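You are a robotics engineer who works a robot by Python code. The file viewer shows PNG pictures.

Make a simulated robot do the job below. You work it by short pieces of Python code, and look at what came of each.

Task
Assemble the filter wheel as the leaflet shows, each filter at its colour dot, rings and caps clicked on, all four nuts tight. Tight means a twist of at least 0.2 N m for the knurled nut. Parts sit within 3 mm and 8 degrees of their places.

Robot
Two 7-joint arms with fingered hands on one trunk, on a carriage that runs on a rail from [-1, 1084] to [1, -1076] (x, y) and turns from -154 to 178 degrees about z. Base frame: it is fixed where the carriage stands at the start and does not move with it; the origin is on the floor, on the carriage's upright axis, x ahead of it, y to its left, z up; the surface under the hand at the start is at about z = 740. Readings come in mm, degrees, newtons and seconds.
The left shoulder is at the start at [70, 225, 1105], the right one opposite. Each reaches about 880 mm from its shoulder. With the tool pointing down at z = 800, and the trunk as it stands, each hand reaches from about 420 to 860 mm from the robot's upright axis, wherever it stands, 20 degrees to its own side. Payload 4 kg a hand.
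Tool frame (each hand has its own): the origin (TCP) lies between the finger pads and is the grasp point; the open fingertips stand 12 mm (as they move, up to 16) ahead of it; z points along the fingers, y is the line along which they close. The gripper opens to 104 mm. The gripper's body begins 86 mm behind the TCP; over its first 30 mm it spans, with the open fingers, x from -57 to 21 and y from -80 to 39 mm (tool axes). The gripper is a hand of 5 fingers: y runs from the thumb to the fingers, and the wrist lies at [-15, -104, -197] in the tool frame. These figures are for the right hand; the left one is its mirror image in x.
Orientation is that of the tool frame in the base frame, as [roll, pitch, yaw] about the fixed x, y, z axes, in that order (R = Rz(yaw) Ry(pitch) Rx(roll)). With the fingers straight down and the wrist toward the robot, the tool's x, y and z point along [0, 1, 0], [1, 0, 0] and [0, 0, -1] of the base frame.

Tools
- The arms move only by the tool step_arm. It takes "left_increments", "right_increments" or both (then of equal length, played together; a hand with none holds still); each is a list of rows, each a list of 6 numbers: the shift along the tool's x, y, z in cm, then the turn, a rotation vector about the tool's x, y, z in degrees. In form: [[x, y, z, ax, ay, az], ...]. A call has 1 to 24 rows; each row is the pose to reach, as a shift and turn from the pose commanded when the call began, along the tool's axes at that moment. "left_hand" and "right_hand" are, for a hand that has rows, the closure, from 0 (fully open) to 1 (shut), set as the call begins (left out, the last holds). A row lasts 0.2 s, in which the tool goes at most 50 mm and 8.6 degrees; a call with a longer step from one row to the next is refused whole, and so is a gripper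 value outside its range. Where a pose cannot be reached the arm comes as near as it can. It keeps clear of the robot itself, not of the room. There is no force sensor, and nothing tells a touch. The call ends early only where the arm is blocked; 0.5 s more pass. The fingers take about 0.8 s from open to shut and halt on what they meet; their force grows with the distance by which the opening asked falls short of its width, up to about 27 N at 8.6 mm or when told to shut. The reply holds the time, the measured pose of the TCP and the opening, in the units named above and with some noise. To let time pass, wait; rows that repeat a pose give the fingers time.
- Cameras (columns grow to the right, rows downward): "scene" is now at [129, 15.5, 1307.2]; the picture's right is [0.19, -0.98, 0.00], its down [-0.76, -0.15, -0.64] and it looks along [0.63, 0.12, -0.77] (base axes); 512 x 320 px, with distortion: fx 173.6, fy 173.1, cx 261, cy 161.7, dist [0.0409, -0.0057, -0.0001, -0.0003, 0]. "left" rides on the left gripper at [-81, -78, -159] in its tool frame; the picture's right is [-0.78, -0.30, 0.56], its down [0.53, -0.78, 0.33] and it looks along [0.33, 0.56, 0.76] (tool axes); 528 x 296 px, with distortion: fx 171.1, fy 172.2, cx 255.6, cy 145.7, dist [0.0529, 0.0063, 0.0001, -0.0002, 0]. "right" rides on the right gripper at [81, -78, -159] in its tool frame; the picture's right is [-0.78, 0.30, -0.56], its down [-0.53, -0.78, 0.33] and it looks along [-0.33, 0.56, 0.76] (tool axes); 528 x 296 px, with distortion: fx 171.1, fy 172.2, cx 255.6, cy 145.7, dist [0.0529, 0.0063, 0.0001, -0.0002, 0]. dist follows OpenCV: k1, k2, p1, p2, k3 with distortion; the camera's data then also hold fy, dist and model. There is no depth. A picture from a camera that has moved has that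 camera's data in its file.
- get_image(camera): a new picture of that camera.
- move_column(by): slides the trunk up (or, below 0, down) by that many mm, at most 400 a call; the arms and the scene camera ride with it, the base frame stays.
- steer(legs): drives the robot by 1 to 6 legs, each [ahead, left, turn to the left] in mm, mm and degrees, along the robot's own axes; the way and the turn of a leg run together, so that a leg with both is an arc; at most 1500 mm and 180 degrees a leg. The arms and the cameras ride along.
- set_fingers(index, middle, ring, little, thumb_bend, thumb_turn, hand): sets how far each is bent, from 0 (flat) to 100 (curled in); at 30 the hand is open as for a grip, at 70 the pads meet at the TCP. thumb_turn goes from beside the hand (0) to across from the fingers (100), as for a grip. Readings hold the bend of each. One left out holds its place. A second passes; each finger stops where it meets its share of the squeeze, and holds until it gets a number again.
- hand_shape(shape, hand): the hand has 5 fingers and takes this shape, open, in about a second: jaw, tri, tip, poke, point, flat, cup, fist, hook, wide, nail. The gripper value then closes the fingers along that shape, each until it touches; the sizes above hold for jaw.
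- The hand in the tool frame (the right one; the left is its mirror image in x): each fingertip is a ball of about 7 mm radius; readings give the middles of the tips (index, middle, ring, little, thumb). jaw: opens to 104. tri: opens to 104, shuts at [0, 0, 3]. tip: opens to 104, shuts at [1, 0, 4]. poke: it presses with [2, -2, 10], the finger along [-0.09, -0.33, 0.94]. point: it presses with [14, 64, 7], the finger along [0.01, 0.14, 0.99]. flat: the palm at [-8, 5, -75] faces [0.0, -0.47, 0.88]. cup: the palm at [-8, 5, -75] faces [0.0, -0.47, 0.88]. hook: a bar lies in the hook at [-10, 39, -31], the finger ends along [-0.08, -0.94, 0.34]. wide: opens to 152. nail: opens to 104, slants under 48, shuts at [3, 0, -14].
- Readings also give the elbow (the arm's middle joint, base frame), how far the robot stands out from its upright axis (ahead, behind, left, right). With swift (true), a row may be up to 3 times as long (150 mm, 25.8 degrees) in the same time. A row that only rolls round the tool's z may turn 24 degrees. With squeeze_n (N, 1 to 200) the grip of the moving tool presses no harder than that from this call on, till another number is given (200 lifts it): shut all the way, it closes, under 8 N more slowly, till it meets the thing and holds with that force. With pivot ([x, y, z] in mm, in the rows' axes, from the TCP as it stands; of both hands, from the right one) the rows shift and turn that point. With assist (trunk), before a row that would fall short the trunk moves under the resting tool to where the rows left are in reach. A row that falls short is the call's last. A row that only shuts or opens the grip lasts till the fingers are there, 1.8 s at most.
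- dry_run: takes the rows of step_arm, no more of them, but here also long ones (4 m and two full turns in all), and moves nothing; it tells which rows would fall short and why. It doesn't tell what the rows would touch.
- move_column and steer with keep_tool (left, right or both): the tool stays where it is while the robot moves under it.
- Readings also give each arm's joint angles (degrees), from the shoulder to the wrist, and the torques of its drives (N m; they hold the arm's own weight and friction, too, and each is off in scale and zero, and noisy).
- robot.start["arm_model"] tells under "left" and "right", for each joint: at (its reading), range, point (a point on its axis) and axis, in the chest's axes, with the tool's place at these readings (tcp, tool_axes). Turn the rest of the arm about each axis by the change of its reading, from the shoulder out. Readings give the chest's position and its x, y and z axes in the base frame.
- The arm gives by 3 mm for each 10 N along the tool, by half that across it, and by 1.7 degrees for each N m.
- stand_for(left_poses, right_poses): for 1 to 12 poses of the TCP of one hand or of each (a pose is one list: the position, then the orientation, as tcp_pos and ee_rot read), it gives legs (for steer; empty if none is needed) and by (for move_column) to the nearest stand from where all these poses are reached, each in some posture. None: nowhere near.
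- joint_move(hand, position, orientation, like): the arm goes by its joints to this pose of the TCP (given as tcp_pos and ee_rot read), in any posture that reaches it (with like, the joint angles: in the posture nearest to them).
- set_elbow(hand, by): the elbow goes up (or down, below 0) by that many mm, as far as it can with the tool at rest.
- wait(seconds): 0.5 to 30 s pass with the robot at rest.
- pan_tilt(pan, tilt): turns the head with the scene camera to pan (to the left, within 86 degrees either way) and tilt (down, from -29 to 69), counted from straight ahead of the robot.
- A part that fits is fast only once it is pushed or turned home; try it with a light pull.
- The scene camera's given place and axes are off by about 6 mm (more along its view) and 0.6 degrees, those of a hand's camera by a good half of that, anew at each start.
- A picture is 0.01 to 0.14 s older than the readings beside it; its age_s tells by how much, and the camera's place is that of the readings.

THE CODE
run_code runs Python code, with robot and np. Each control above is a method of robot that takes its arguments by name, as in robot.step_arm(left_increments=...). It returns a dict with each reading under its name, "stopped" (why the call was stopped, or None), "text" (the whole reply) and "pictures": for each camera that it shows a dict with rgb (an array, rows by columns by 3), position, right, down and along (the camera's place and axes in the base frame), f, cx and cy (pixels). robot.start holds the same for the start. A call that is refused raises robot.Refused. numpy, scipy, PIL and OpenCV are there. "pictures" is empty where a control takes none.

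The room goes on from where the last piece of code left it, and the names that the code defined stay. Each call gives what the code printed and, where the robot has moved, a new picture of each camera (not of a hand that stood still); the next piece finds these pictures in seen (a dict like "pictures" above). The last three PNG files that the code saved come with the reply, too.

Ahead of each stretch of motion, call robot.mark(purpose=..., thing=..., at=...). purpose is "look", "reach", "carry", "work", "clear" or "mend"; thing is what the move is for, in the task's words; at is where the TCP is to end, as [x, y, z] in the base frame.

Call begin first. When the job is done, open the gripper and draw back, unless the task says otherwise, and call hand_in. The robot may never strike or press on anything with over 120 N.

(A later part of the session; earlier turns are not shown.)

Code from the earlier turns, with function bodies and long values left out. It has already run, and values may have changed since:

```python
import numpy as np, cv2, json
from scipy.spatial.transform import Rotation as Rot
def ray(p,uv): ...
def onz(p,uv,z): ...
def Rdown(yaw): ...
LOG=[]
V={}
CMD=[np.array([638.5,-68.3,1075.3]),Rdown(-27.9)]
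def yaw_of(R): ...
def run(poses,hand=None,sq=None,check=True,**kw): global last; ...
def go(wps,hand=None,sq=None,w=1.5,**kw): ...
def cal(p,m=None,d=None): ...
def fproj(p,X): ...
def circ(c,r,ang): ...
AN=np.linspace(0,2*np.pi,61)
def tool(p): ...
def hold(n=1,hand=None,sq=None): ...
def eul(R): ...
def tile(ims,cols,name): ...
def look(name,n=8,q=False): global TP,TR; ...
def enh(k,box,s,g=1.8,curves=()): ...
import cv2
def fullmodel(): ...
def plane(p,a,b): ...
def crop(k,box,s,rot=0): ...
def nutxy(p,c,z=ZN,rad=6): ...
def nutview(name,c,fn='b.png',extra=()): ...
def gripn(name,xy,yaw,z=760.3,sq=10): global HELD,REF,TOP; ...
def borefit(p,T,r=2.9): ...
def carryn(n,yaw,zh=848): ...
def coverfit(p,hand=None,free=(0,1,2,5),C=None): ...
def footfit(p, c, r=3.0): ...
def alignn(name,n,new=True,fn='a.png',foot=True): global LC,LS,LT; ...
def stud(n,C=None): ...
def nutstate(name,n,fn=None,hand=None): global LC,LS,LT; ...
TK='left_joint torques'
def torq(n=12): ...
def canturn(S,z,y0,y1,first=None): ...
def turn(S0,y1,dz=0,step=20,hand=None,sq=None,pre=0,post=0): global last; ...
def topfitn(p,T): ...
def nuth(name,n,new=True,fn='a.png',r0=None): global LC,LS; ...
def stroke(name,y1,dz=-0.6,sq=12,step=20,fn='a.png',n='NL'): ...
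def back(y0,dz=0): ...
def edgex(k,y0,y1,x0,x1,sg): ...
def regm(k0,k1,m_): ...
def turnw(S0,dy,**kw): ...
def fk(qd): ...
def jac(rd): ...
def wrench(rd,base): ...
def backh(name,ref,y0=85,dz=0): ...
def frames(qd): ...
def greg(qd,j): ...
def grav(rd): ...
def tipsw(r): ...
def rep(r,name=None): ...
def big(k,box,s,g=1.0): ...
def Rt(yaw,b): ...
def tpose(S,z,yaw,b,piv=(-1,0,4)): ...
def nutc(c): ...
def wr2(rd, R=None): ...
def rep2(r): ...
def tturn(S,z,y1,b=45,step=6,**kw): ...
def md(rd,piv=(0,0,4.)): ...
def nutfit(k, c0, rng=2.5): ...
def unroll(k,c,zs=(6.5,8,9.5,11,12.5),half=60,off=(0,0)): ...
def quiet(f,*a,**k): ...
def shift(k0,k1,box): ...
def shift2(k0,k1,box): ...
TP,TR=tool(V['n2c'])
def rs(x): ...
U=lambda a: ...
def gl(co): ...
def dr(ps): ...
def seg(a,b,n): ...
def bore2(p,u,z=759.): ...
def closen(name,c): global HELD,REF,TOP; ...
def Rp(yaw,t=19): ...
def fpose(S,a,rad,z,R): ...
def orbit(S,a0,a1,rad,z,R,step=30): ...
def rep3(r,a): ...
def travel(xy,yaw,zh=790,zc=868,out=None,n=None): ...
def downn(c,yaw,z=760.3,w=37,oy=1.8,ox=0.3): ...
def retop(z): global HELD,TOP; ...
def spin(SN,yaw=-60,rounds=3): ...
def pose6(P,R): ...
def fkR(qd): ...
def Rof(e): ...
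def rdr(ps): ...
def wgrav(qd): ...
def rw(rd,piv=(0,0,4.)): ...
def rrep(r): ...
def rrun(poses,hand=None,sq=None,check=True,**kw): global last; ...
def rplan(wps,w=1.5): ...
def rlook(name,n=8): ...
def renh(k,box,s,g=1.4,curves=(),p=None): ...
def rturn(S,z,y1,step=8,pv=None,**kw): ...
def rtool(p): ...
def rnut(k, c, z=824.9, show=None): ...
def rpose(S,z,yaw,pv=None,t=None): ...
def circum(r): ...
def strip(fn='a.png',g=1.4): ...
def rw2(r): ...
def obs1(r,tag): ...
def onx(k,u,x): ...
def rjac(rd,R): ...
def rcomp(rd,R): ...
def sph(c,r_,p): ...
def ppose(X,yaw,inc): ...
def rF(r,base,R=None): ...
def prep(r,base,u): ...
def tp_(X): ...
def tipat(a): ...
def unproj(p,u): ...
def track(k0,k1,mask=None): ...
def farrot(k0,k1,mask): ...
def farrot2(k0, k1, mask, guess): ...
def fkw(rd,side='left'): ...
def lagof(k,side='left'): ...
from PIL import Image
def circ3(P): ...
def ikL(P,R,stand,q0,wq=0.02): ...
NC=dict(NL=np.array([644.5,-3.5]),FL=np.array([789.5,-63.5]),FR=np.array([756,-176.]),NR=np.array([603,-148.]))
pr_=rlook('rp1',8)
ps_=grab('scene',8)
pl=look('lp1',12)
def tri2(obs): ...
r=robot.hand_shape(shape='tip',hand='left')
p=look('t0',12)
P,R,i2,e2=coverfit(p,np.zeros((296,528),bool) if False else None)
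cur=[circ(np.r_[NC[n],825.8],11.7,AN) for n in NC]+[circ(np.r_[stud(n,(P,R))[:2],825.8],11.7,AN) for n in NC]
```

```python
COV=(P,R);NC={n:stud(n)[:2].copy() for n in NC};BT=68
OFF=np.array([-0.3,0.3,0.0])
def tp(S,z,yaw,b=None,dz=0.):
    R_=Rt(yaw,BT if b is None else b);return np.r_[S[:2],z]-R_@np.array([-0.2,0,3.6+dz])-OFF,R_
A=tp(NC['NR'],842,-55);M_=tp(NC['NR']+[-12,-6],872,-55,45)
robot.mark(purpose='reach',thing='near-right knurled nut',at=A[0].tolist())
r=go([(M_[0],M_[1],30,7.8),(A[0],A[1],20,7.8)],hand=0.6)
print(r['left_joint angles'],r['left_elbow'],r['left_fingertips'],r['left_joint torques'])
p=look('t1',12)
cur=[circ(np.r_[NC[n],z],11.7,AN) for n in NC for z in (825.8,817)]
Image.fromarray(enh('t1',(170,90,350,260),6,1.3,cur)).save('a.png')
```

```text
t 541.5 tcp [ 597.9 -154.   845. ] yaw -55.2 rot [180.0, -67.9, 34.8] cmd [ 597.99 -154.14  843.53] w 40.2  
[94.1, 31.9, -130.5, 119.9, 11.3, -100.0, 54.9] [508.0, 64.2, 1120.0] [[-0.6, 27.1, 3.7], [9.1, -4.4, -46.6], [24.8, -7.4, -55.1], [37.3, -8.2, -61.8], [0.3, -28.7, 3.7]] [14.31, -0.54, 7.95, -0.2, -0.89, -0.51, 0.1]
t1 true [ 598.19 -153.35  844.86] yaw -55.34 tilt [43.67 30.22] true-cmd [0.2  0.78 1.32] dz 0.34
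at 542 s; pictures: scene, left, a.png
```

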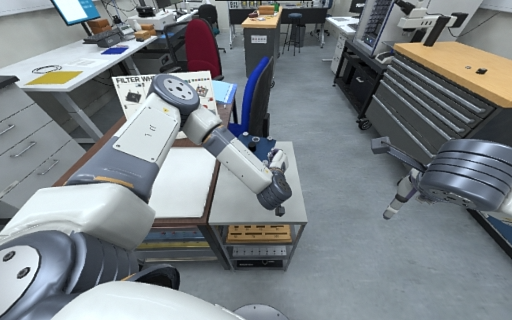

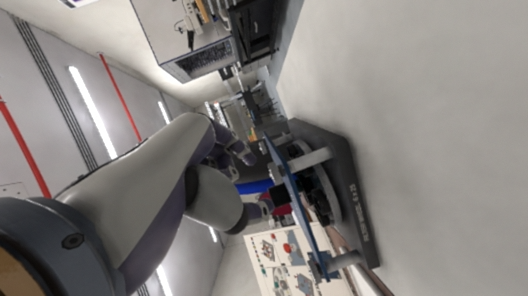

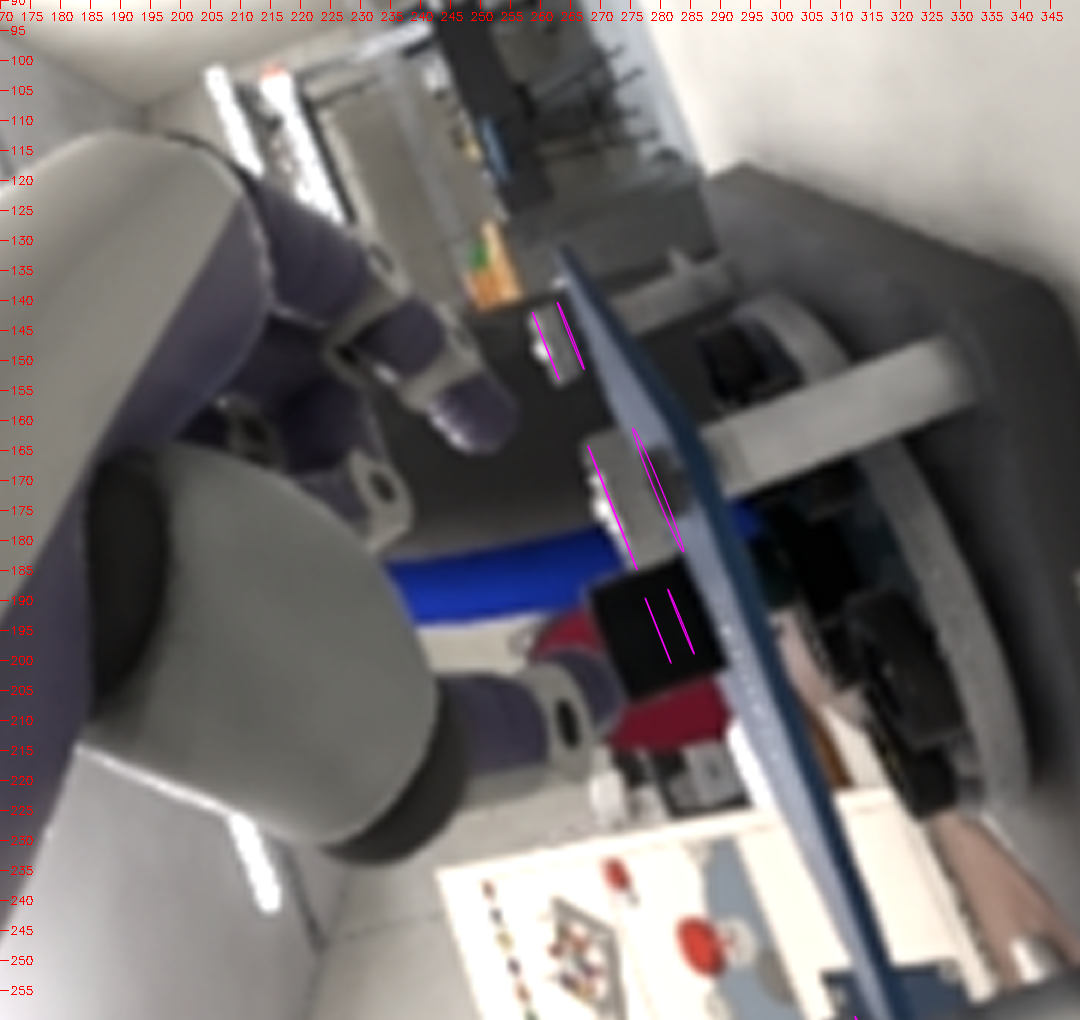

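```python
def side(p,c,half=26,z0=798,z1=840,s=16,g=1.4,lines=True):
    c=np.array(c[:2],float);d=c-p['position'][:2];d/=np.linalg.norm(d);rt=np.array([d[1],-d[0]])
    u=np.arange(-half,half,1/s);z=np.arange(z1,z0,-1/s);UU,ZZ=np.meshgrid(u,z)
    X=np.c_[c[0]+UU.ravel()*rt[0],c[1]+UU.ravel()*rt[1],ZZ.ravel()];uv=fproj(p,X).astype(np.float32)
    im=cv2.remap(np.clip(p['rgb'].astype(np.float32)*g,0,255),uv[:,0].reshape(UU.shape),uv[:,1].reshape(UU.shape),cv2.INTER_CUBIC);im=np.clip(im,0,255).astype(np.uint8).copy()
    for zz in range(int(np.ceil(z0/5)*5),z1,5):
        y=int((z1-zz)*s);cv2.line(im,(0,y),(14,y),(255,255,0),1);cv2.putText(im,str(zz),(16,y+4),0,0.4,(255,255,0),1)
    if lines:
        for uu in (-11.7,0,11.7):x=int((uu+half)*s);cv2.line(im,(x,0),(x,int(8*s)),(255,0,255),1);cv2.line(im,(x,im.shape[0]-40),(x,im.shape[0]),(255,0,255),1)
    return im
p=look('t1',24);print(p['position'])
tile([side(p,NC[n],s=12) for n in ('NR','FR','NL')],2,'a.png')
```

```text
t1 true [ 598.19 -153.35  844.86] yaw -55.34 tilt [43.67 30.22] true-cmd [0.2  0.78 1.32] dz 0.34
[ 414.79 -190.67  826.84]
at 542 s; pictures: a.png
```

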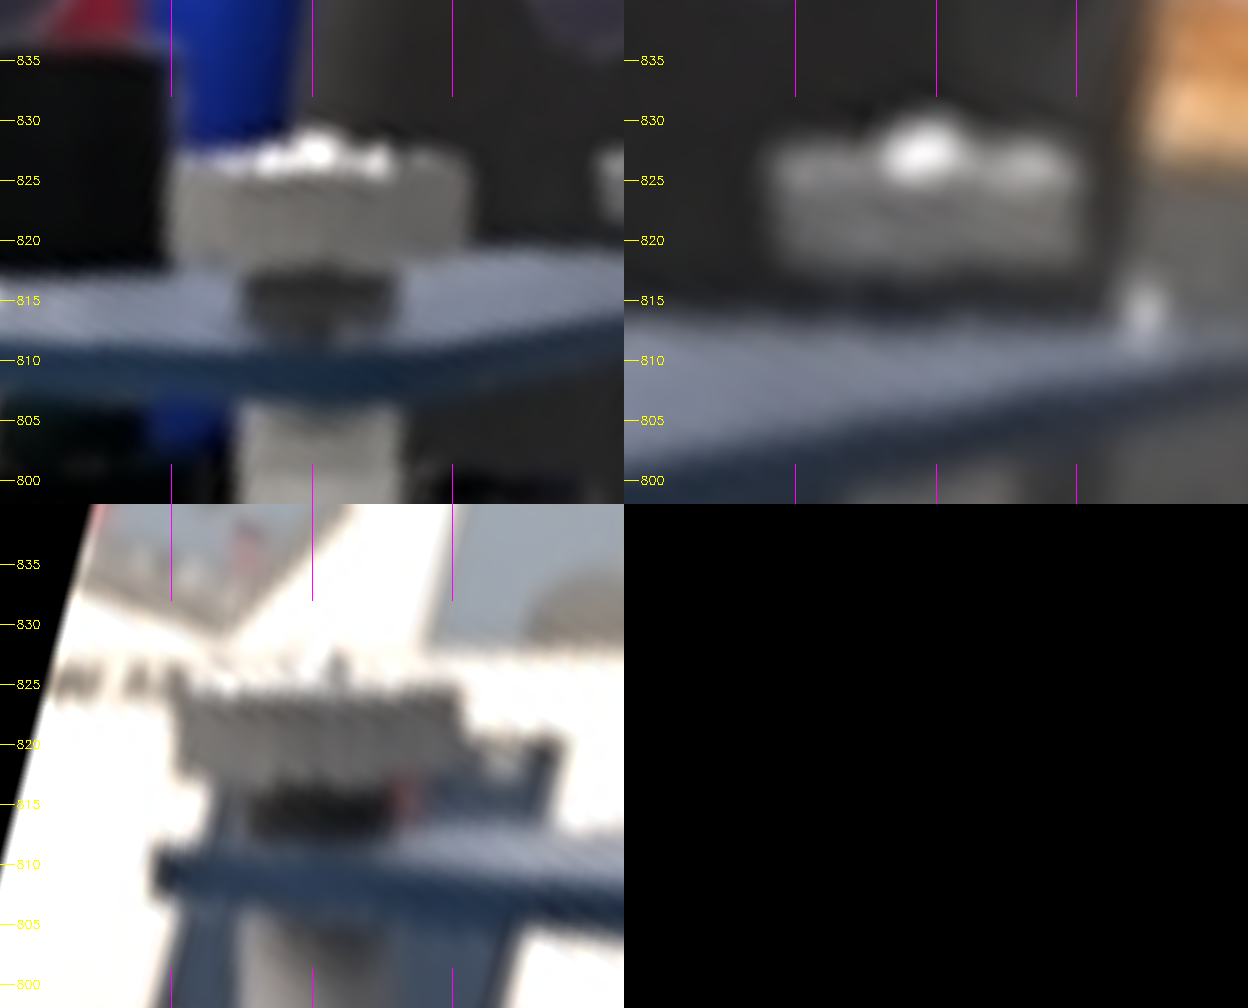

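```python
OFF=np.array([0.2,0.8,1.3]);NC['NR']=np.array([600.5,-152.7]);DZ=-0.6
def st(r,name=None,S=None,n=8):
    ft=np.array(r['left_fingertips']);w=md(r)
    s='t %.1f yaw %.0f ix %s th %s d %.1f md %.2f Mw %s'%(r['time_s'],yaw_of(CMD[1]),ft[0].tolist(),ft[4].tolist(),np.linalg.norm(ft[0]-ft[4]),w[0],w[3].round(2))
    if name:
        p=look(name,n,q=True);lag=TP-CMD[0]-OFF;y=yaw_of(TR);s+='\n    lag fwd %.1f y %.1f up %.1f yawlag %.1f'%(lag@U(y+90),lag@U(y),lag[2],y-yaw_of(CMD[1]))
        for k,nm in ((0,'ix'),(4,'th')):
            X=TP+TR@ft[k];v=X-np.r_[S[:2],0];s+=' | %s fwd %.1f y %.1f z %.1f'%(nm,v@U(y+90),v@U(y),v[2])
    print(s,'tq',r['left_joint torques'])
A=tp(NC['NR'],822,-55,dz=DZ)
robot.mark(purpose='reach',thing='near-right knurled nut',at=A[0].tolist())
r=quiet(go,[(A[0],A[1],12)],hand=0.68,w=1);st(r,'t2',NC['NR'])
tile([side(cal(V['t2']),NC['NR'],half=40,z0=795,z1=850,s=12)],1,'a.png')
```

```text
t 542.6 yaw -55 ix [-0.8, 25.0, 4.3] th [0.0, -24.9, 3.1] d 49.9 md 0.02 Mw [-0.16 -0.07  0.04]
    lag fwd 0.2 y 1.5 up -2.4 yawlag -0.3 | ix fwd 1.2 y 26.5 z 818.5 | th fwd 0.4 y -23.4 z 819.8 tq [14.6, -0.7, 7.36, 0.89, -1.01, -0.5, 0.2]
at 543 s; pictures: scene, left, a.png
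```

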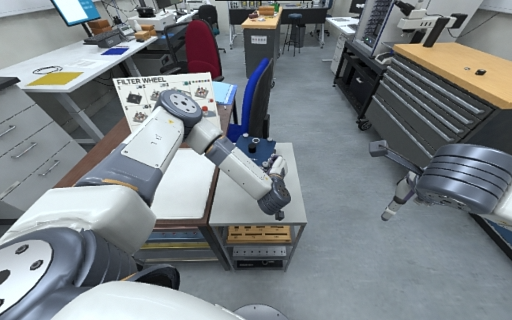

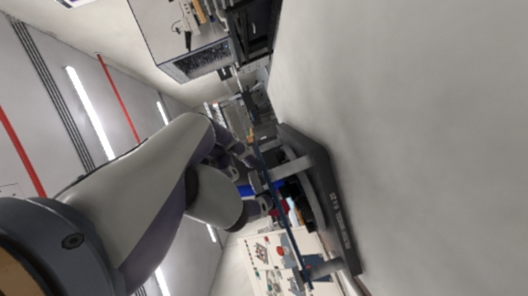

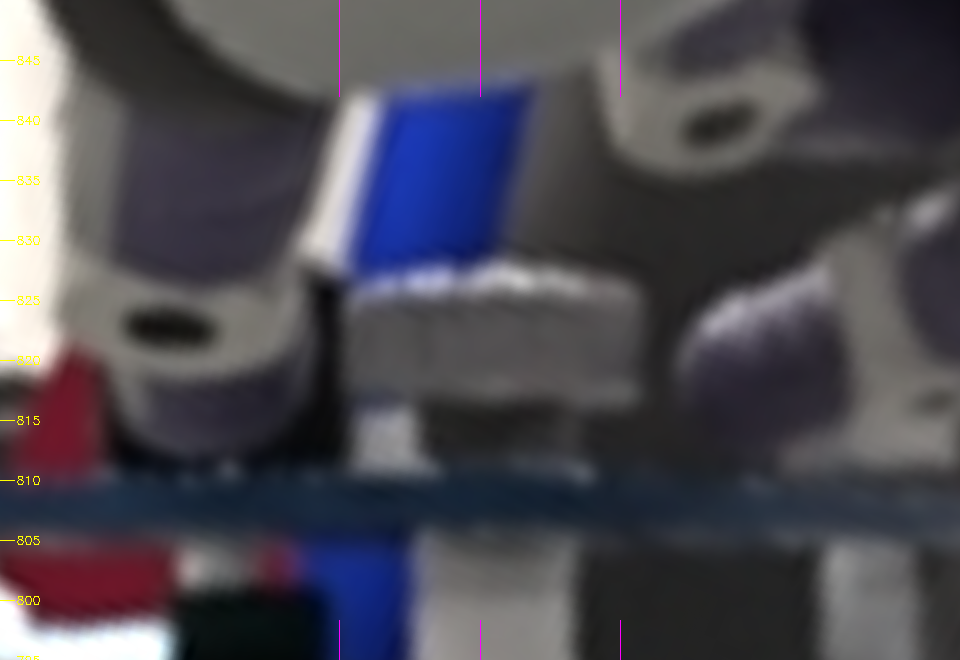

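```python
def contrast(im,lo,hi):return np.clip((im.astype(float)-lo)*255/(hi-lo),0,255).astype(np.uint8)
p=look('t2',40,q=True);im0=contrast(side(p,NC['NR'],half=16,z0=810,z1=832,s=20,g=1.0),55,100)
NC['NR']=NC['NR']+0.9*U(-55)[:2];OFF=np.array([0.2,0.8,1.3])+1.5*U(-55)+[0,0,-2.2]
A=tp(NC['NR'],822,-55,dz=DZ)
r=quiet(run,[A],check=False);st(r,'t3',NC['NR'])
robot.mark(purpose='work',thing='near-right knurled nut',at=A[0].tolist())
r=quiet(hold,1,1.0,200);st(r,'t4',NC['NR'],24)
tile([im0,side(cal(V['t4']),NC['NR'],half=32,z0=802,z1=842,s=12)],2,'a.png')
```

```text
t 543.2 yaw -55 ix [-0.3, 23.7, 3.5] th [0.0, -24.9, 3.1] d 48.6 md 0.09 Mw [-0.04  0.07  0.06]
    lag fwd -0.8 y -0.5 up 1.0 yawlag -0.3 | ix fwd -0.3 y 23.2 z 822.7 | th fwd -0.6 y -25.4 z 823.2 tq [14.53, -0.16, 7.94, 0.59, -0.96, -0.64, 0.1]
t 544.7 yaw -55 ix [0.0, 14.9, 3.8] th [-0.1, -14.9, 2.6] d 29.8 md 0.03 Mw [-0.14 -0.08  0.07]
    lag fwd -0.6 y -0.9 up 1.1 yawlag -0.2 | ix fwd 0.2 y 14.1 z 822.9 | th fwd -0.9 y -15.7 z 823.3 tq [13.74, -1.17, 7.7, 0.5, -0.98, -0.48, 0.19]
at 545 s; pictures: scene, left, a.png
```

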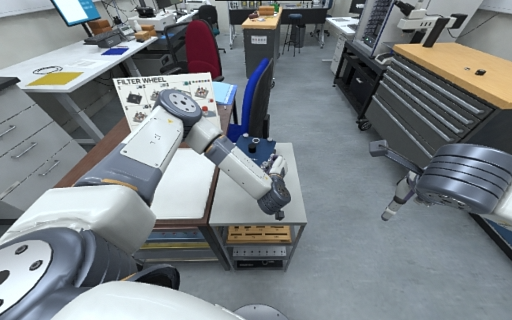

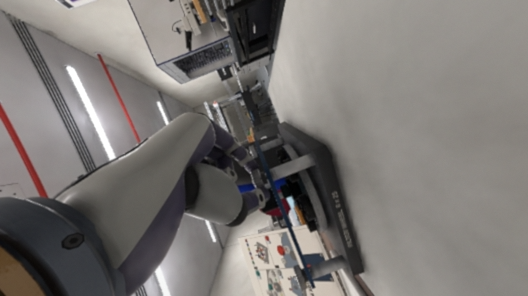

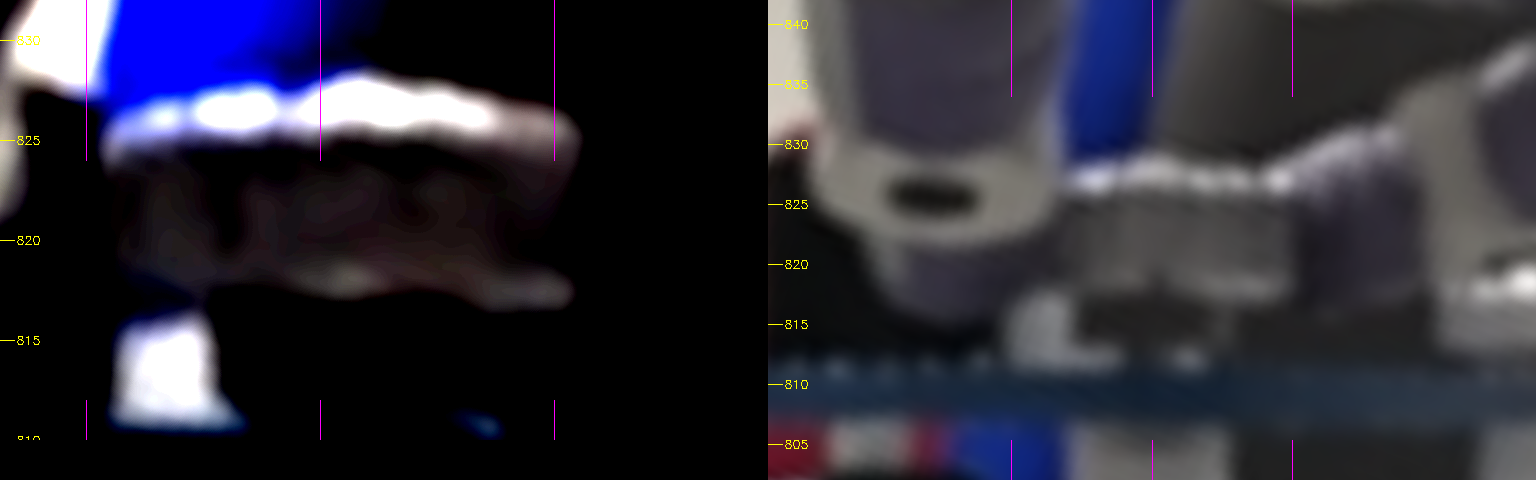

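```python
def tstroke(S,y1,z=822,step=7):
    y0=yaw_of(CMD[1]);n=max(1,int(np.ceil(abs(y1-y0)/step-1e-6)))
    return quiet(run,[tp(S,z,y,dz=DZ) for y in np.linspace(y0,y1,n+1)[1:]])
r=tstroke(NC['NR'],-76);st(r,'t5',NC['NR'],24)
tile([side(cal(V[k]),NC['NR'],half=32,z0=802,z1=842,s=12) for k in ('t4','t5')],2,'a.png')
```

```text
t 545.9 yaw -76 ix [-0.8, 15.5, 3.7] th [-1.2, -17.1, 3.2] d 32.6 md 0.05 Mw [-0.63  0.05 -0.02]
    lag fwd -1.7 y -1.6 up 0.2 yawlag -0.3 | ix fwd -1.3 y 13.9 z 821.4 | th fwd -1.9 y -18.7 z 821.3 tq [12.64, -0.43, 7.83, 2.0, -1.41, -0.07, 0.18]
at 546 s; pictures: scene, left, a.png
```

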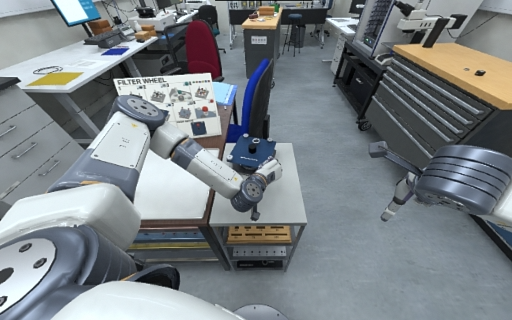

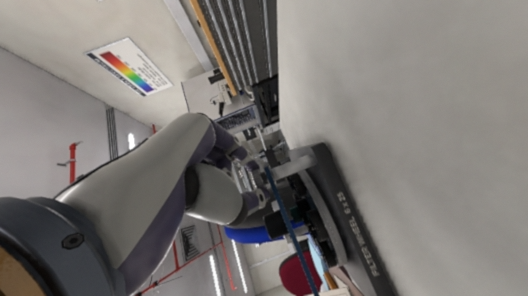

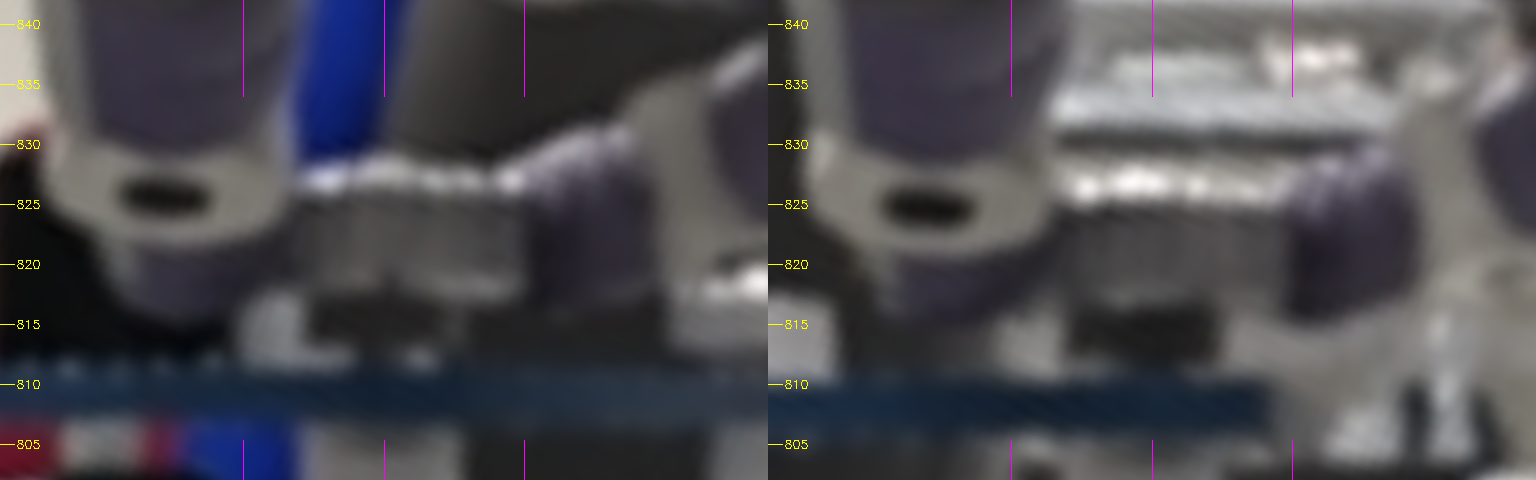

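```python
for e in LOG[-5:]:
    rd=e['r'];print(rd['time_s'],(np.array(rd[TK])-grav(rd)).round(2),wrench(rd,grav(rd)),rd['left_joint angles'],rd['left_tcp_pos'],(e['cmd'][0]).round(1))
for k in ('t1','t2','t3','t4','t5'):
    p=V[k];a,b=tool(p);print(k,'cam tcp',a.round(1),'read',p['read']['left_tcp_pos'],'cmd',p['cmd'][0].round(1))
for e in LOG[198:207]:
    rd=e['r'];print(rd['time_s'],(np.array(rd[TK])-grav(rd)).round(2),wrench(rd,grav(rd)))
```

```text
541.5 [-0.93 -0.01  0.27 -0.18  0.03  0.17 -0.09] (array([-0.67,  0.77,  0.37,  0.03,  0.05,  0.11]), np.float64(0.08)) [94.1, 31.9, -130.5, 119.9, 11.3, -100.0, 54.9] [597.9, -154.0, 845.0] [ 598.  -154.1  843.5]
542.6 [-0.61  0.04 -0.36  0.51 -0.08  0.15  0.01] (array([-0.82, -0.41, -0.34, -0.15,  0.07, -0.03]), np.float64(0.08)) [87.6, 32.4, -128.1, 116.5, 6.7, -99.9, 53.7] [597.9, -155.3, 821.0] [ 598.1 -155.1  822. ]
543.2 [-0.67  0.57  0.21  0.21 -0.03  0.01 -0.09] (array([ 0.15, -0.32, -0.02, -0.07,  0.02,  0.08]), np.float64(0.08)) [87.8, 32.5, -128.0, 116.8, 6.8, -100.0, 53.5] [597.9, -155.0, 824.3] [ 597.7 -154.6  824.2]
544.7 [-1.45 -0.44 -0.03  0.11 -0.05  0.17 -0.  ] (array([-1.5 ,  0.13, -0.33, -0.05,  0.17, -0.06]), np.float64(0.08)) [87.8, 32.5, -128.0, 116.9, 6.8, -100.0, 53.5] [597.8, -154.6, 824.4] [ 597.7 -154.6  824.2]
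545.9 [-1.31  0.02 -0.01  0.65 -0.47  0.41 -0.01] (array([-1.12,  0.63, -1.15, -0.26,  0.21, -0.07]), np.float64(0.08)) [85.8, 47.6, -128.9, 123.8, -14.9, -79.5, 43.9] [597.0, -153.6, 823.7] [ 597.3 -153.7  824.2]
t1 cam tcp [ 598.2 -153.4  844.9] read [597.9, -154.0, 845.0] cmd [ 598.  -154.1  843.5]
t2 cam tcp [ 599.3 -155.3  820.9] read [597.9, -155.3, 821.0] cmd [ 598.1 -155.1  822. ]
t3 cam tcp [ 597.9 -155.   824.3] read [597.9, -155.0, 824.3] cmd [ 597.7 -154.6  824.2]
t4 cam tcp [ 597.8 -154.6  824.4] read [597.8, -154.6, 824.4] cmd [ 597.7 -154.6  824.2]
t5 cam tcp [ 596.3 -153.   823.5] read [597.0, -153.6, 823.7] cmd [ 597.3 -153.7  824.2]
375.1 [-1.31  0.44  0.26 -0.13 -0.04  0.02 -0.02] (array([-0.22, -0.06,  0.85, -0.09,  0.04,  0.  ]), np.float64(0.09))
376.6 [-0.8  -0.14  0.65  0.16 -0.28  0.39 -0.  ] (array([-0.2 ,  1.83,  0.88, -0.17,  0.06, -0.01]), np.float64(0.09))
377.6 [-0.56 -1.38  0.15  1.27 -0.09  0.77 -0.05] (array([-1.48,  2.49, -0.57, -0.11,  0.07,  0.13]), np.float64(0.09))
378.4 [ 0.17 -1.62  0.07  0.52 -0.3   0.74  0.03] (array([-0.51,  4.45,  2.51, -0.15,  0.14, -0.05]), np.float64(0.1))
378.9 [-1.36 -2.35 -0.31 -0.54 -0.38  0.48 -0.08] (array([-1.02,  6.46,  7.69, -0.06,  0.22,  0.03]), np.float64(0.1))
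379.3 [-2.48 -2.4  -1.18 -1.77 -0.3   0.34 -0.03] (array([-1.86,  7.88, 12.82, -0.12,  0.22, -0.03]), np.float64(0.1))
380.0 [-2.84 -2.21 -1.24 -3.13 -0.41 -0.13 -0.11] (array([-1.05,  8.23, 16.45, -0.04,  0.24, -0.02]), np.float64(0.1))
380.6 [-1.32 -1.61 -0.43 -0.16 -0.24  0.37 -0.06] (array([-1.26,  4.23,  5.07, -0.06,  0.18,  0.03]), np.float64(0.1))
381.5 [-0.51 -0.27  0.35 -0.26 -0.21 -0.01 -0.06] (array([0.33, 1.  , 1.47, 0.  , 0.09, 0.01]), np.float64(0.1))
at 546 s; pictures: none, as the robot has not moved
```

```python
def st2(r,name,S,n=12):
    st(r,name,S,n);print('    wrench',wrench(r,grav(r))[0],'read-cmd',(np.array(r['left_tcp_pos'])-CMD[0]).round(1),r['left_bend'])
r=tstroke(NC['NR'],-97);st2(r,'t6',NC['NR'],24)
tile([side(cal(V[k]),NC['NR'],half=32,z0=802,z1=842,s=12) for k in ('t5','t6')],2,'a.png')
```

```text
t 547.0 yaw -97 ix [-1.3, 15.3, 4.0] th [-1.2, -17.1, 3.2] d 32.4 md -0.04 Mw [-0.46  0.19 -0.18]
    lag fwd -0.8 y -2.3 up 1.6 yawlag 0.0 | ix fwd -0.3 y 13.0 z 822.2 | th fwd -1.0 y -19.4 z 822.7 tq [10.0, -0.12, 8.86, 2.37, -0.97, -0.18, 0.22]
    wrench [-1.02  1.48 -0.51 -0.03  0.28 -0.17] read-cmd [ 0.3 -0.   1.2] [63.0, 100.0, 100.0, 100.0, 62.0, 100.0]
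at 547 s; pictures: scene, left, a.png
```

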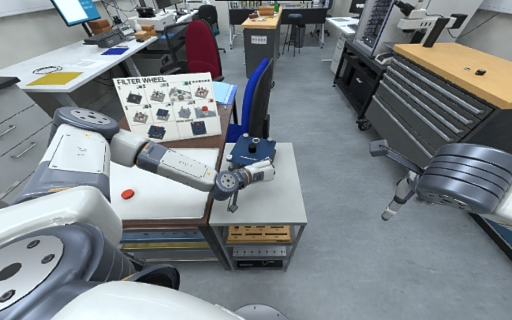

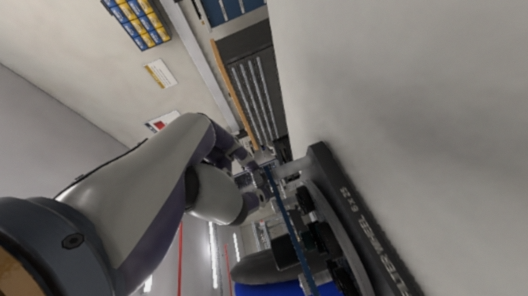

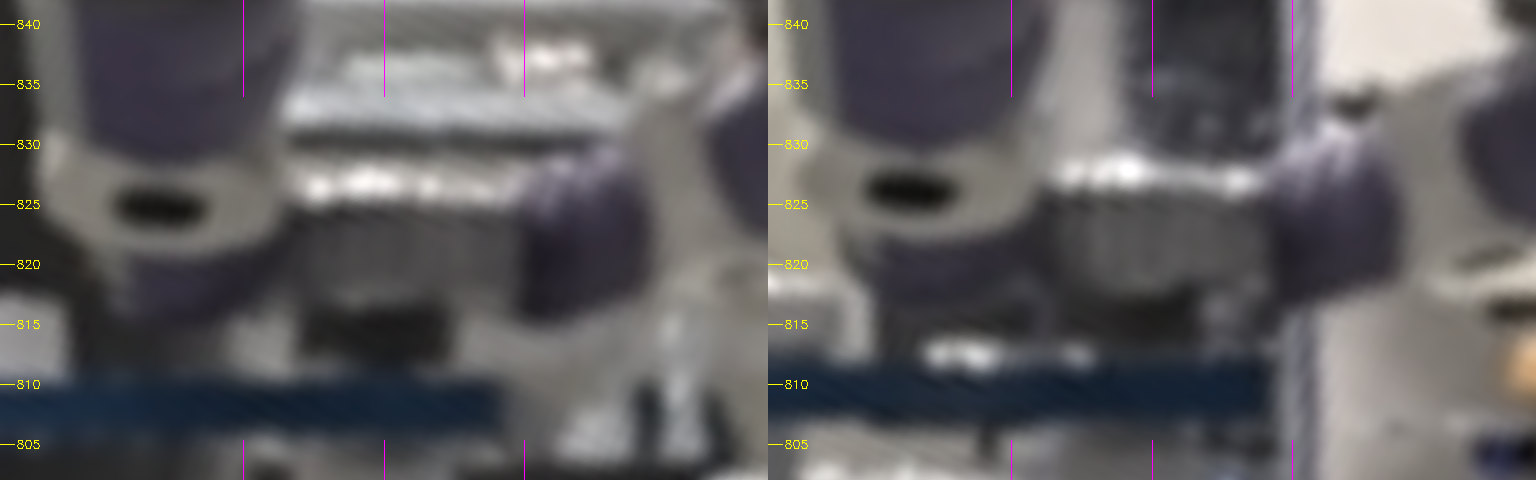

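```python
tile([side(cal(V[k]),NC['NR'],half=24,z0=765,z1=832,s=7,g=1.6) for k in ('t1','t4','t5','t6')],4,'a.png')
for k in ('t1','t4','t5','t6'):
    p=cal(V[k]);d=NC['NR']-p['position'][:2];print(k,np.degrees(np.arctan2(d[1],d[0])).round(1),p['position'])
```

```text
t1 11.3 [ 414.79 -190.67  826.84]
t4 11.8 [ 414.49 -192.26  806.48]
t5 -9.3 [ 411.69 -122.31  805.58]
t6 -30.4 [435.93 -56.74 807.12]
at 547 s; pictures: a.png
```

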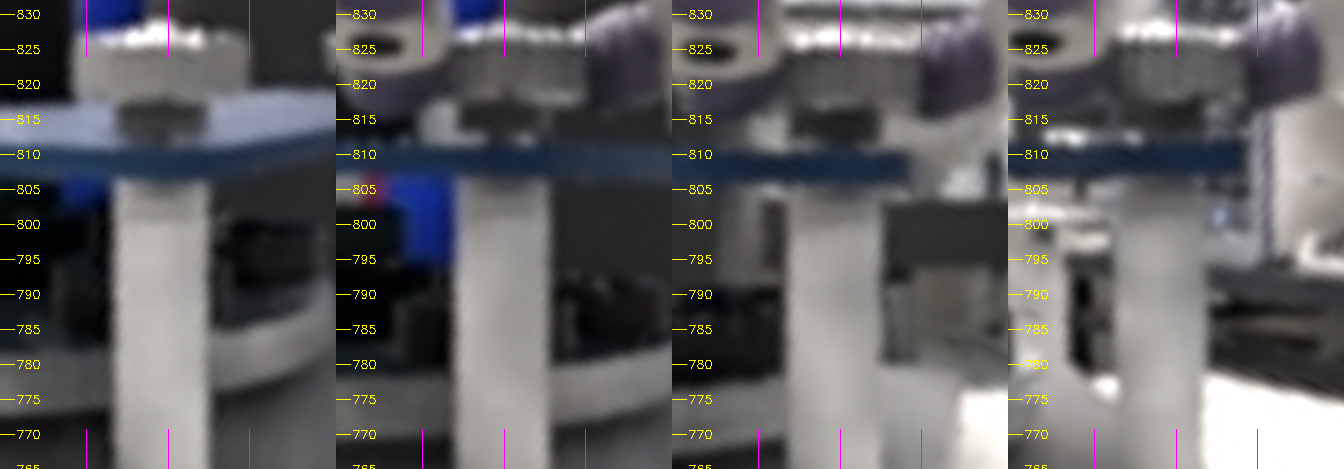

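```python
NC['NR']=NC['NR']+2.0*U(15)[:2]
def about(S,dy,step=7,shift=(0,0,0),**kw):
    n=max(1,int(np.ceil(abs(dy)/step-1e-6)));c=np.r_[S[:2],0]-np.r_[OFF[:2],0];ps=[]
    for f in np.linspace(0,1,n+1)[1:]:
        Q=Rot.from_euler('z',dy*f,degrees=True).as_matrix();ps.append((c+Q@(CMD[0]-c)+np.array(shift)*f,Q@CMD[1]))
    return quiet(run,ps,**kw)
r=about(NC['NR'],-28);st2(r,'t7',NC['NR'],24);print(r['left_joint angles'])
tile([side(cal(V[k]),NC['NR'],half=32,z0=792,z1=842,s=12) for k in ('t6','t7')],2,'a.png')
```

```text
t 548.4 yaw -125 ix [-1.3, 15.3, 4.0] th [-1.2, -17.1, 3.2] d 32.4 md -0.00 Mw [ 0.68  0.3  -0.11]
    lag fwd -2.1 y -1.3 up 0.8 yawlag -0.1 | ix fwd -3.4 y 14.8 z 821.4 | th fwd -4.1 y -17.6 z 821.7 tq [9.44, 2.35, 8.92, 0.82, 0.07, -1.16, 0.1]
    wrench [-2.15 -1.03 -0.78 -0.04  0.46 -0.21] read-cmd [-0.4 -0.2 -0.3] [64.0, 100.0, 100.0, 100.0, 62.0, 100.0]
[77.4, 73.4, -114.3, 111.8, -115.3, -14.5, 109.2]
at 548 s; pictures: scene, left, a.png
```

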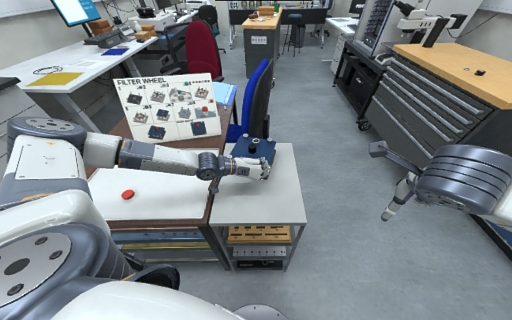

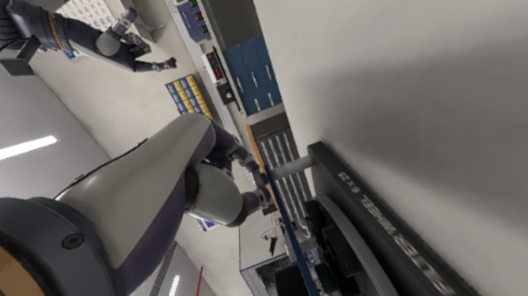

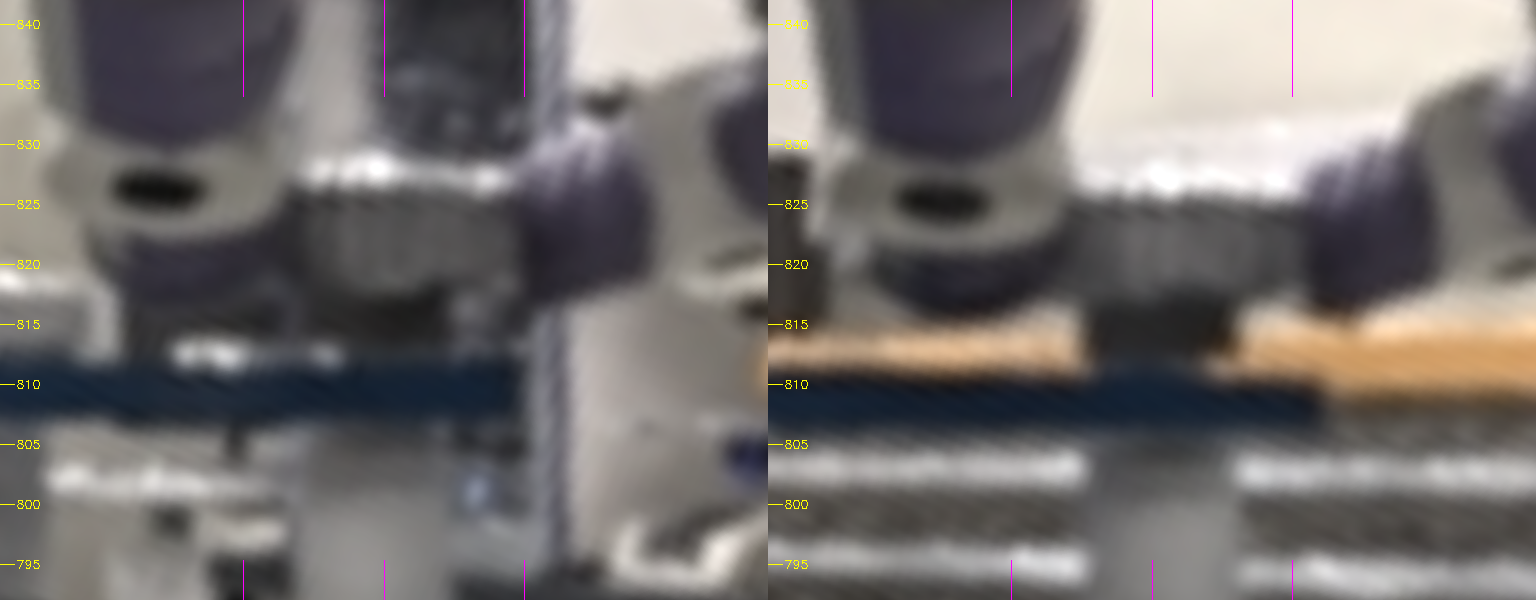

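```python
for i,e in list(enumerate(LOG))[160:197]:
    r=e['r'];ft=np.array(r['left_fingertips']);R=e['cmd'][1]
    print(i,r['time_s'],r.get('left_shape'),'w',r['left_gripper_width'],e['cmd'][0].round(1),'rz',r['left_tcp_pos'][2],'yaw %.0f'%yaw_of(R),'ix',ft[0].tolist(),'th',ft[4].tolist(),'md %.2f'%md(r)[0])
tile([side(cal(V[k]),NC['NR'],half=20,z0=802,z1=832,s=18,g=1.3,lines=False) for k in ('t2','t4','t5','t7')],2,'a.png')
```

```text
160 270.5 tri w 25.7 [442.8 122.6 764.2] rz 764.4 yaw -13 ix [-8.5, 21.2, 3.8] th [0.2, -23.5, 3.5] md 0.02
161 273.4 tri w 22.5 [574.4 143.2 763.7] rz 764.0 yaw -13 ix [-8.5, 21.2, 3.8] th [0.2, -20.6, 3.3] md 0.00
162 274.7 tri w 46.1 [574.4 143.2 763.7] rz 763.6 yaw -13 ix [-9.3, 29.5, 4.0] th [0.2, -32.2, 2.7] md -0.00
163 276.7 tri w 40.0 [576.  136.  780.7] rz 781.1 yaw 5 ix [-7.8, 27.2, 4.0] th [-0.2, -27.9, 2.2] md -0.07
164 277.8 tri w 40.0 [574.6 137.7 757.9] rz 758.1 yaw 5 ix [-7.8, 27.2, 4.0] th [-0.2, -27.9, 2.2] md 0.01
165 279.0 tri w 28.3 [574.6 137.7 757.9] rz 758.3 yaw 5 ix [-8.5, 18.6, 4.7] th [0.4, -24.7, 3.3] md -0.01
166 282.0 tri w 27.1 [688.9 -50.2 793.5] rz 793.9 yaw 19 ix [-8.2, 18.4, 3.7] th [0.0, -23.8, 2.9] md 0.05
167 283.1 tri w 27.1 [688.8 -50.  788.4] rz 789.1 yaw 19 ix [-8.2, 18.4, 3.7] th [0.0, -23.8, 2.9] md -0.02
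168 284.4 tri w 24.6 [688.7 -50.1 778.5] rz 784.4 yaw 19 ix [-9.3, 16.4, 4.2] th [0.8, -21.9, 2.4] md 0.01
169 285.5 tri w 24.9 [688.7 -50.1 789.6] rz 789.3 yaw 19 ix [-9.3, 17.6, 3.4] th [0.3, -23.2, 3.1] md 0.07
170 289.6 tri w 38.9 [663.3 458.9 807.7] rz 806.9 yaw 55 ix [-9.0, 26.8, 4.5] th [-0.1, -28.2, 2.5] md -0.03
171 291.2 tri w 38.9 [662.8 460.5 768. ] rz 767.2 yaw 55 ix [-9.0, 26.8, 4.5] th [-0.1, -28.2, 2.5] md -0.05
172 292.8 tri w 26.0 [662.8 460.5 768. ] rz 767.1 yaw 55 ix [-9.5, 20.1, 3.7] th [-0.3, -20.5, 4.0] md 0.02
173 294.7 tri w 23.9 [662.8 458.5 794. ] rz 794.2 yaw 55 ix [-7.9, 20.0, 3.2] th [0.2, -19.4, 3.1] md -0.06
174 299.4 tri w 23.6 [ 693.4 -100.2  860.8] rz 860.6 yaw 33 ix [-7.2, 19.0, 4.6] th [1.5, -19.5, 3.2] md 0.04
175 300.2 tri w 23.6 [695.2 -98.8 854.8] rz 855.0 yaw 35 ix [-7.2, 19.0, 4.6] th [1.5, -19.5, 3.2] md 0.00
176 301.5 tri w 23.6 [694.2 -99.4 847.8] rz 848.3 yaw 35 ix [-7.2, 19.0, 4.6] th [1.5, -19.5, 3.2] md 0.01
177 302.7 tri w 23.6 [694.2 -99.4 840.3] rz 840.5 yaw 35 ix [-7.2, 19.0, 4.6] th [1.5, -19.5, 3.2] md 0.03
178 304.0 tri w 23.6 [694.2 -99.4 828.3] rz 829.2 yaw 35 ix [-7.2, 19.0, 4.6] th [1.5, -19.5, 3.2] md -0.04
179 306.1 tri w 36.7 [694.2 -99.4 827.5] rz 827.2 yaw 35 ix [-7.1, 25.1, 4.3] th [0.0, -25.8, 2.5] md -0.02
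180 308.4 tri w 36.7 [701.9 100.1 782.7] rz 784.1 yaw 40 ix [-7.1, 25.1, 4.3] th [0.0, -25.8, 2.5] md -0.03
181 309.5 tri w 36.7 [701.3 100.9 759.8] rz 760.6 yaw 40 ix [-7.1, 25.1, 4.3] th [0.0, -25.8, 2.5] md -0.07
182 311.0 tri w 17.4 [701.3 100.9 759.8] rz 760.4 yaw 40 ix [-9.2, 14.6, 4.2] th [0.4, -16.7, 3.2] md 0.00
183 313.4 tri w 17.4 [653.4  -1.9 848. ] rz 848.5 yaw 58 ix [-9.2, 14.6, 4.2] th [0.4, -16.7, 3.2] md 0.05
184 314.2 tri w 17.7 [651.7  -1.4 845. ] rz 845.4 yaw 58 ix [-9.2, 14.6, 4.2] th [-0.4, -17.1, 2.4] md -0.03
185 315.2 tri w 17.7 [651.4  -1.7 840. ] rz 839.5 yaw 58 ix [-9.2, 14.6, 4.2] th [-0.4, -17.1, 2.4] md -0.01
186 316.0 tri w 17.7 [651.4  -1.7 836.2] rz 836.7 yaw 58 ix [-9.2, 14.6, 4.2] th [-0.4, -17.1, 2.4] md -0.01
187 316.8 tri w 17.7 [651.4  -1.7 832.4] rz 833.4 yaw 58 ix [-9.2, 14.6, 4.2] th [-0.4, -17.1, 2.4] md 0.01
188 317.4 tri w 18.0 [651.4  -1.7 828.6] rz 829.5 yaw 58 ix [-9.7, 13.5, 4.9] th [-1.8, -17.9, 2.5] md 0.06
189 318.0 tri w 18.5 [651.4  -1.7 826.4] rz 829.3 yaw 58 ix [-8.0, 15.0, 3.9] th [-0.9, -16.7, 3.4] md -0.05
190 319.6 tri w 19.1 [652.1  -2.1 826.4] rz 829.4 yaw -10 ix [-7.6, 15.1, 2.3] th [-0.4, -17.6, 2.2] md 0.02
191 320.9 tri w 19.2 [652.1  -2.6 826.2] rz 827.9 yaw -80 ix [-8.3, 14.3, 3.3] th [1.0, -17.9, 1.8] md 0.12
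192 322.4 tri w 18.1 [652.2  -2.6 826.2] rz 827.7 yaw -150 ix [-8.3, 14.3, 3.3] th [-1.1, -18.2, 2.9] md 0.12
193 323.0 tri w 23.8 [652.2  -2.6 827.7] rz 827.9 yaw -150 ix [-9.2, 17.7, 3.9] th [-0.6, -21.0, 2.6] md -0.00
194 361.3 tri w 45.7 [651.9  -2.7 831.2] rz 831.1 yaw -150 ix [-9.9, 28.9, 3.8] th [0.8, -32.3, 3.7] md -0.08
195 363.2 tri w 30.5 [662.1  -5.6 824.7] rz 824.9 yaw -110 ix [-8.5, 22.9, 3.8] th [0.9, -24.5, 3.1] md 0.00
196 369.3 tri w 36.6 [659.2  -7.2 824.7] rz 824.7 yaw -148 ix [-9.6, 24.6, 4.3] th [0.2, -25.8, 3.5] md 0.02
at 548 s; pictures: a.png
```

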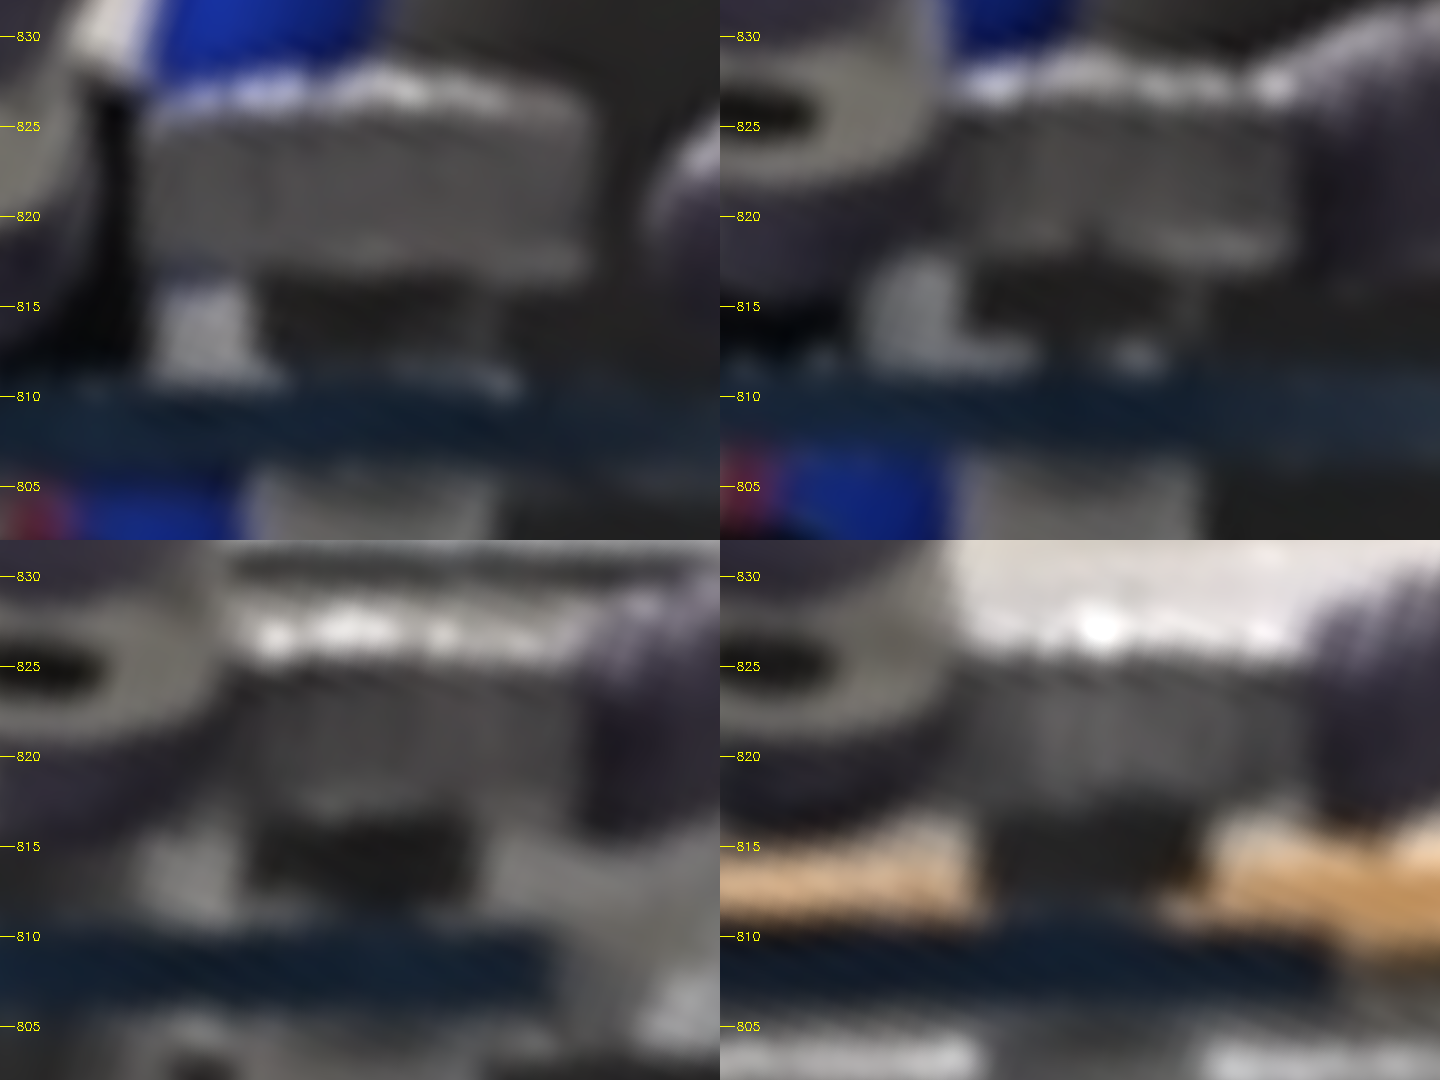

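```python
r=about(NC['NR'],-18,6);st2(r,'t8',NC['NR'],24);print(r['left_joint angles'])
tile([side(cal(V[k]),NC['NR'],half=32,z0=792,z1=842,s=12) for k in ('t7','t8')],2,'a.png')
```

```text
t 549.5 yaw -143 ix [-1.3, 15.3, 4.0] th [-1.2, -17.1, 3.2] d 32.4 md -0.02 Mw [ 0.46  0.38 -0.18]
    lag fwd -2.3 y -0.1 up 1.0 yawlag -0.3 | ix fwd -3.7 y 15.9 z 821.6 | th fwd -4.4 y -16.5 z 822.1 tq [10.72, -2.47, 9.21, -0.61, 0.55, -0.65, 0.11]
    wrench [-2.65  0.28  3.65 -0.04  0.52 -0.3 ] read-cmd [-0.2  1.3  0.3] [64.0, 100.0, 100.0, 100.0, 62.0, 100.0]
[98.4, 65.8, -139.4, 99.3, -150.9, -35.8, 144.9]
at 549 s; pictures: scene, left, a.png
```

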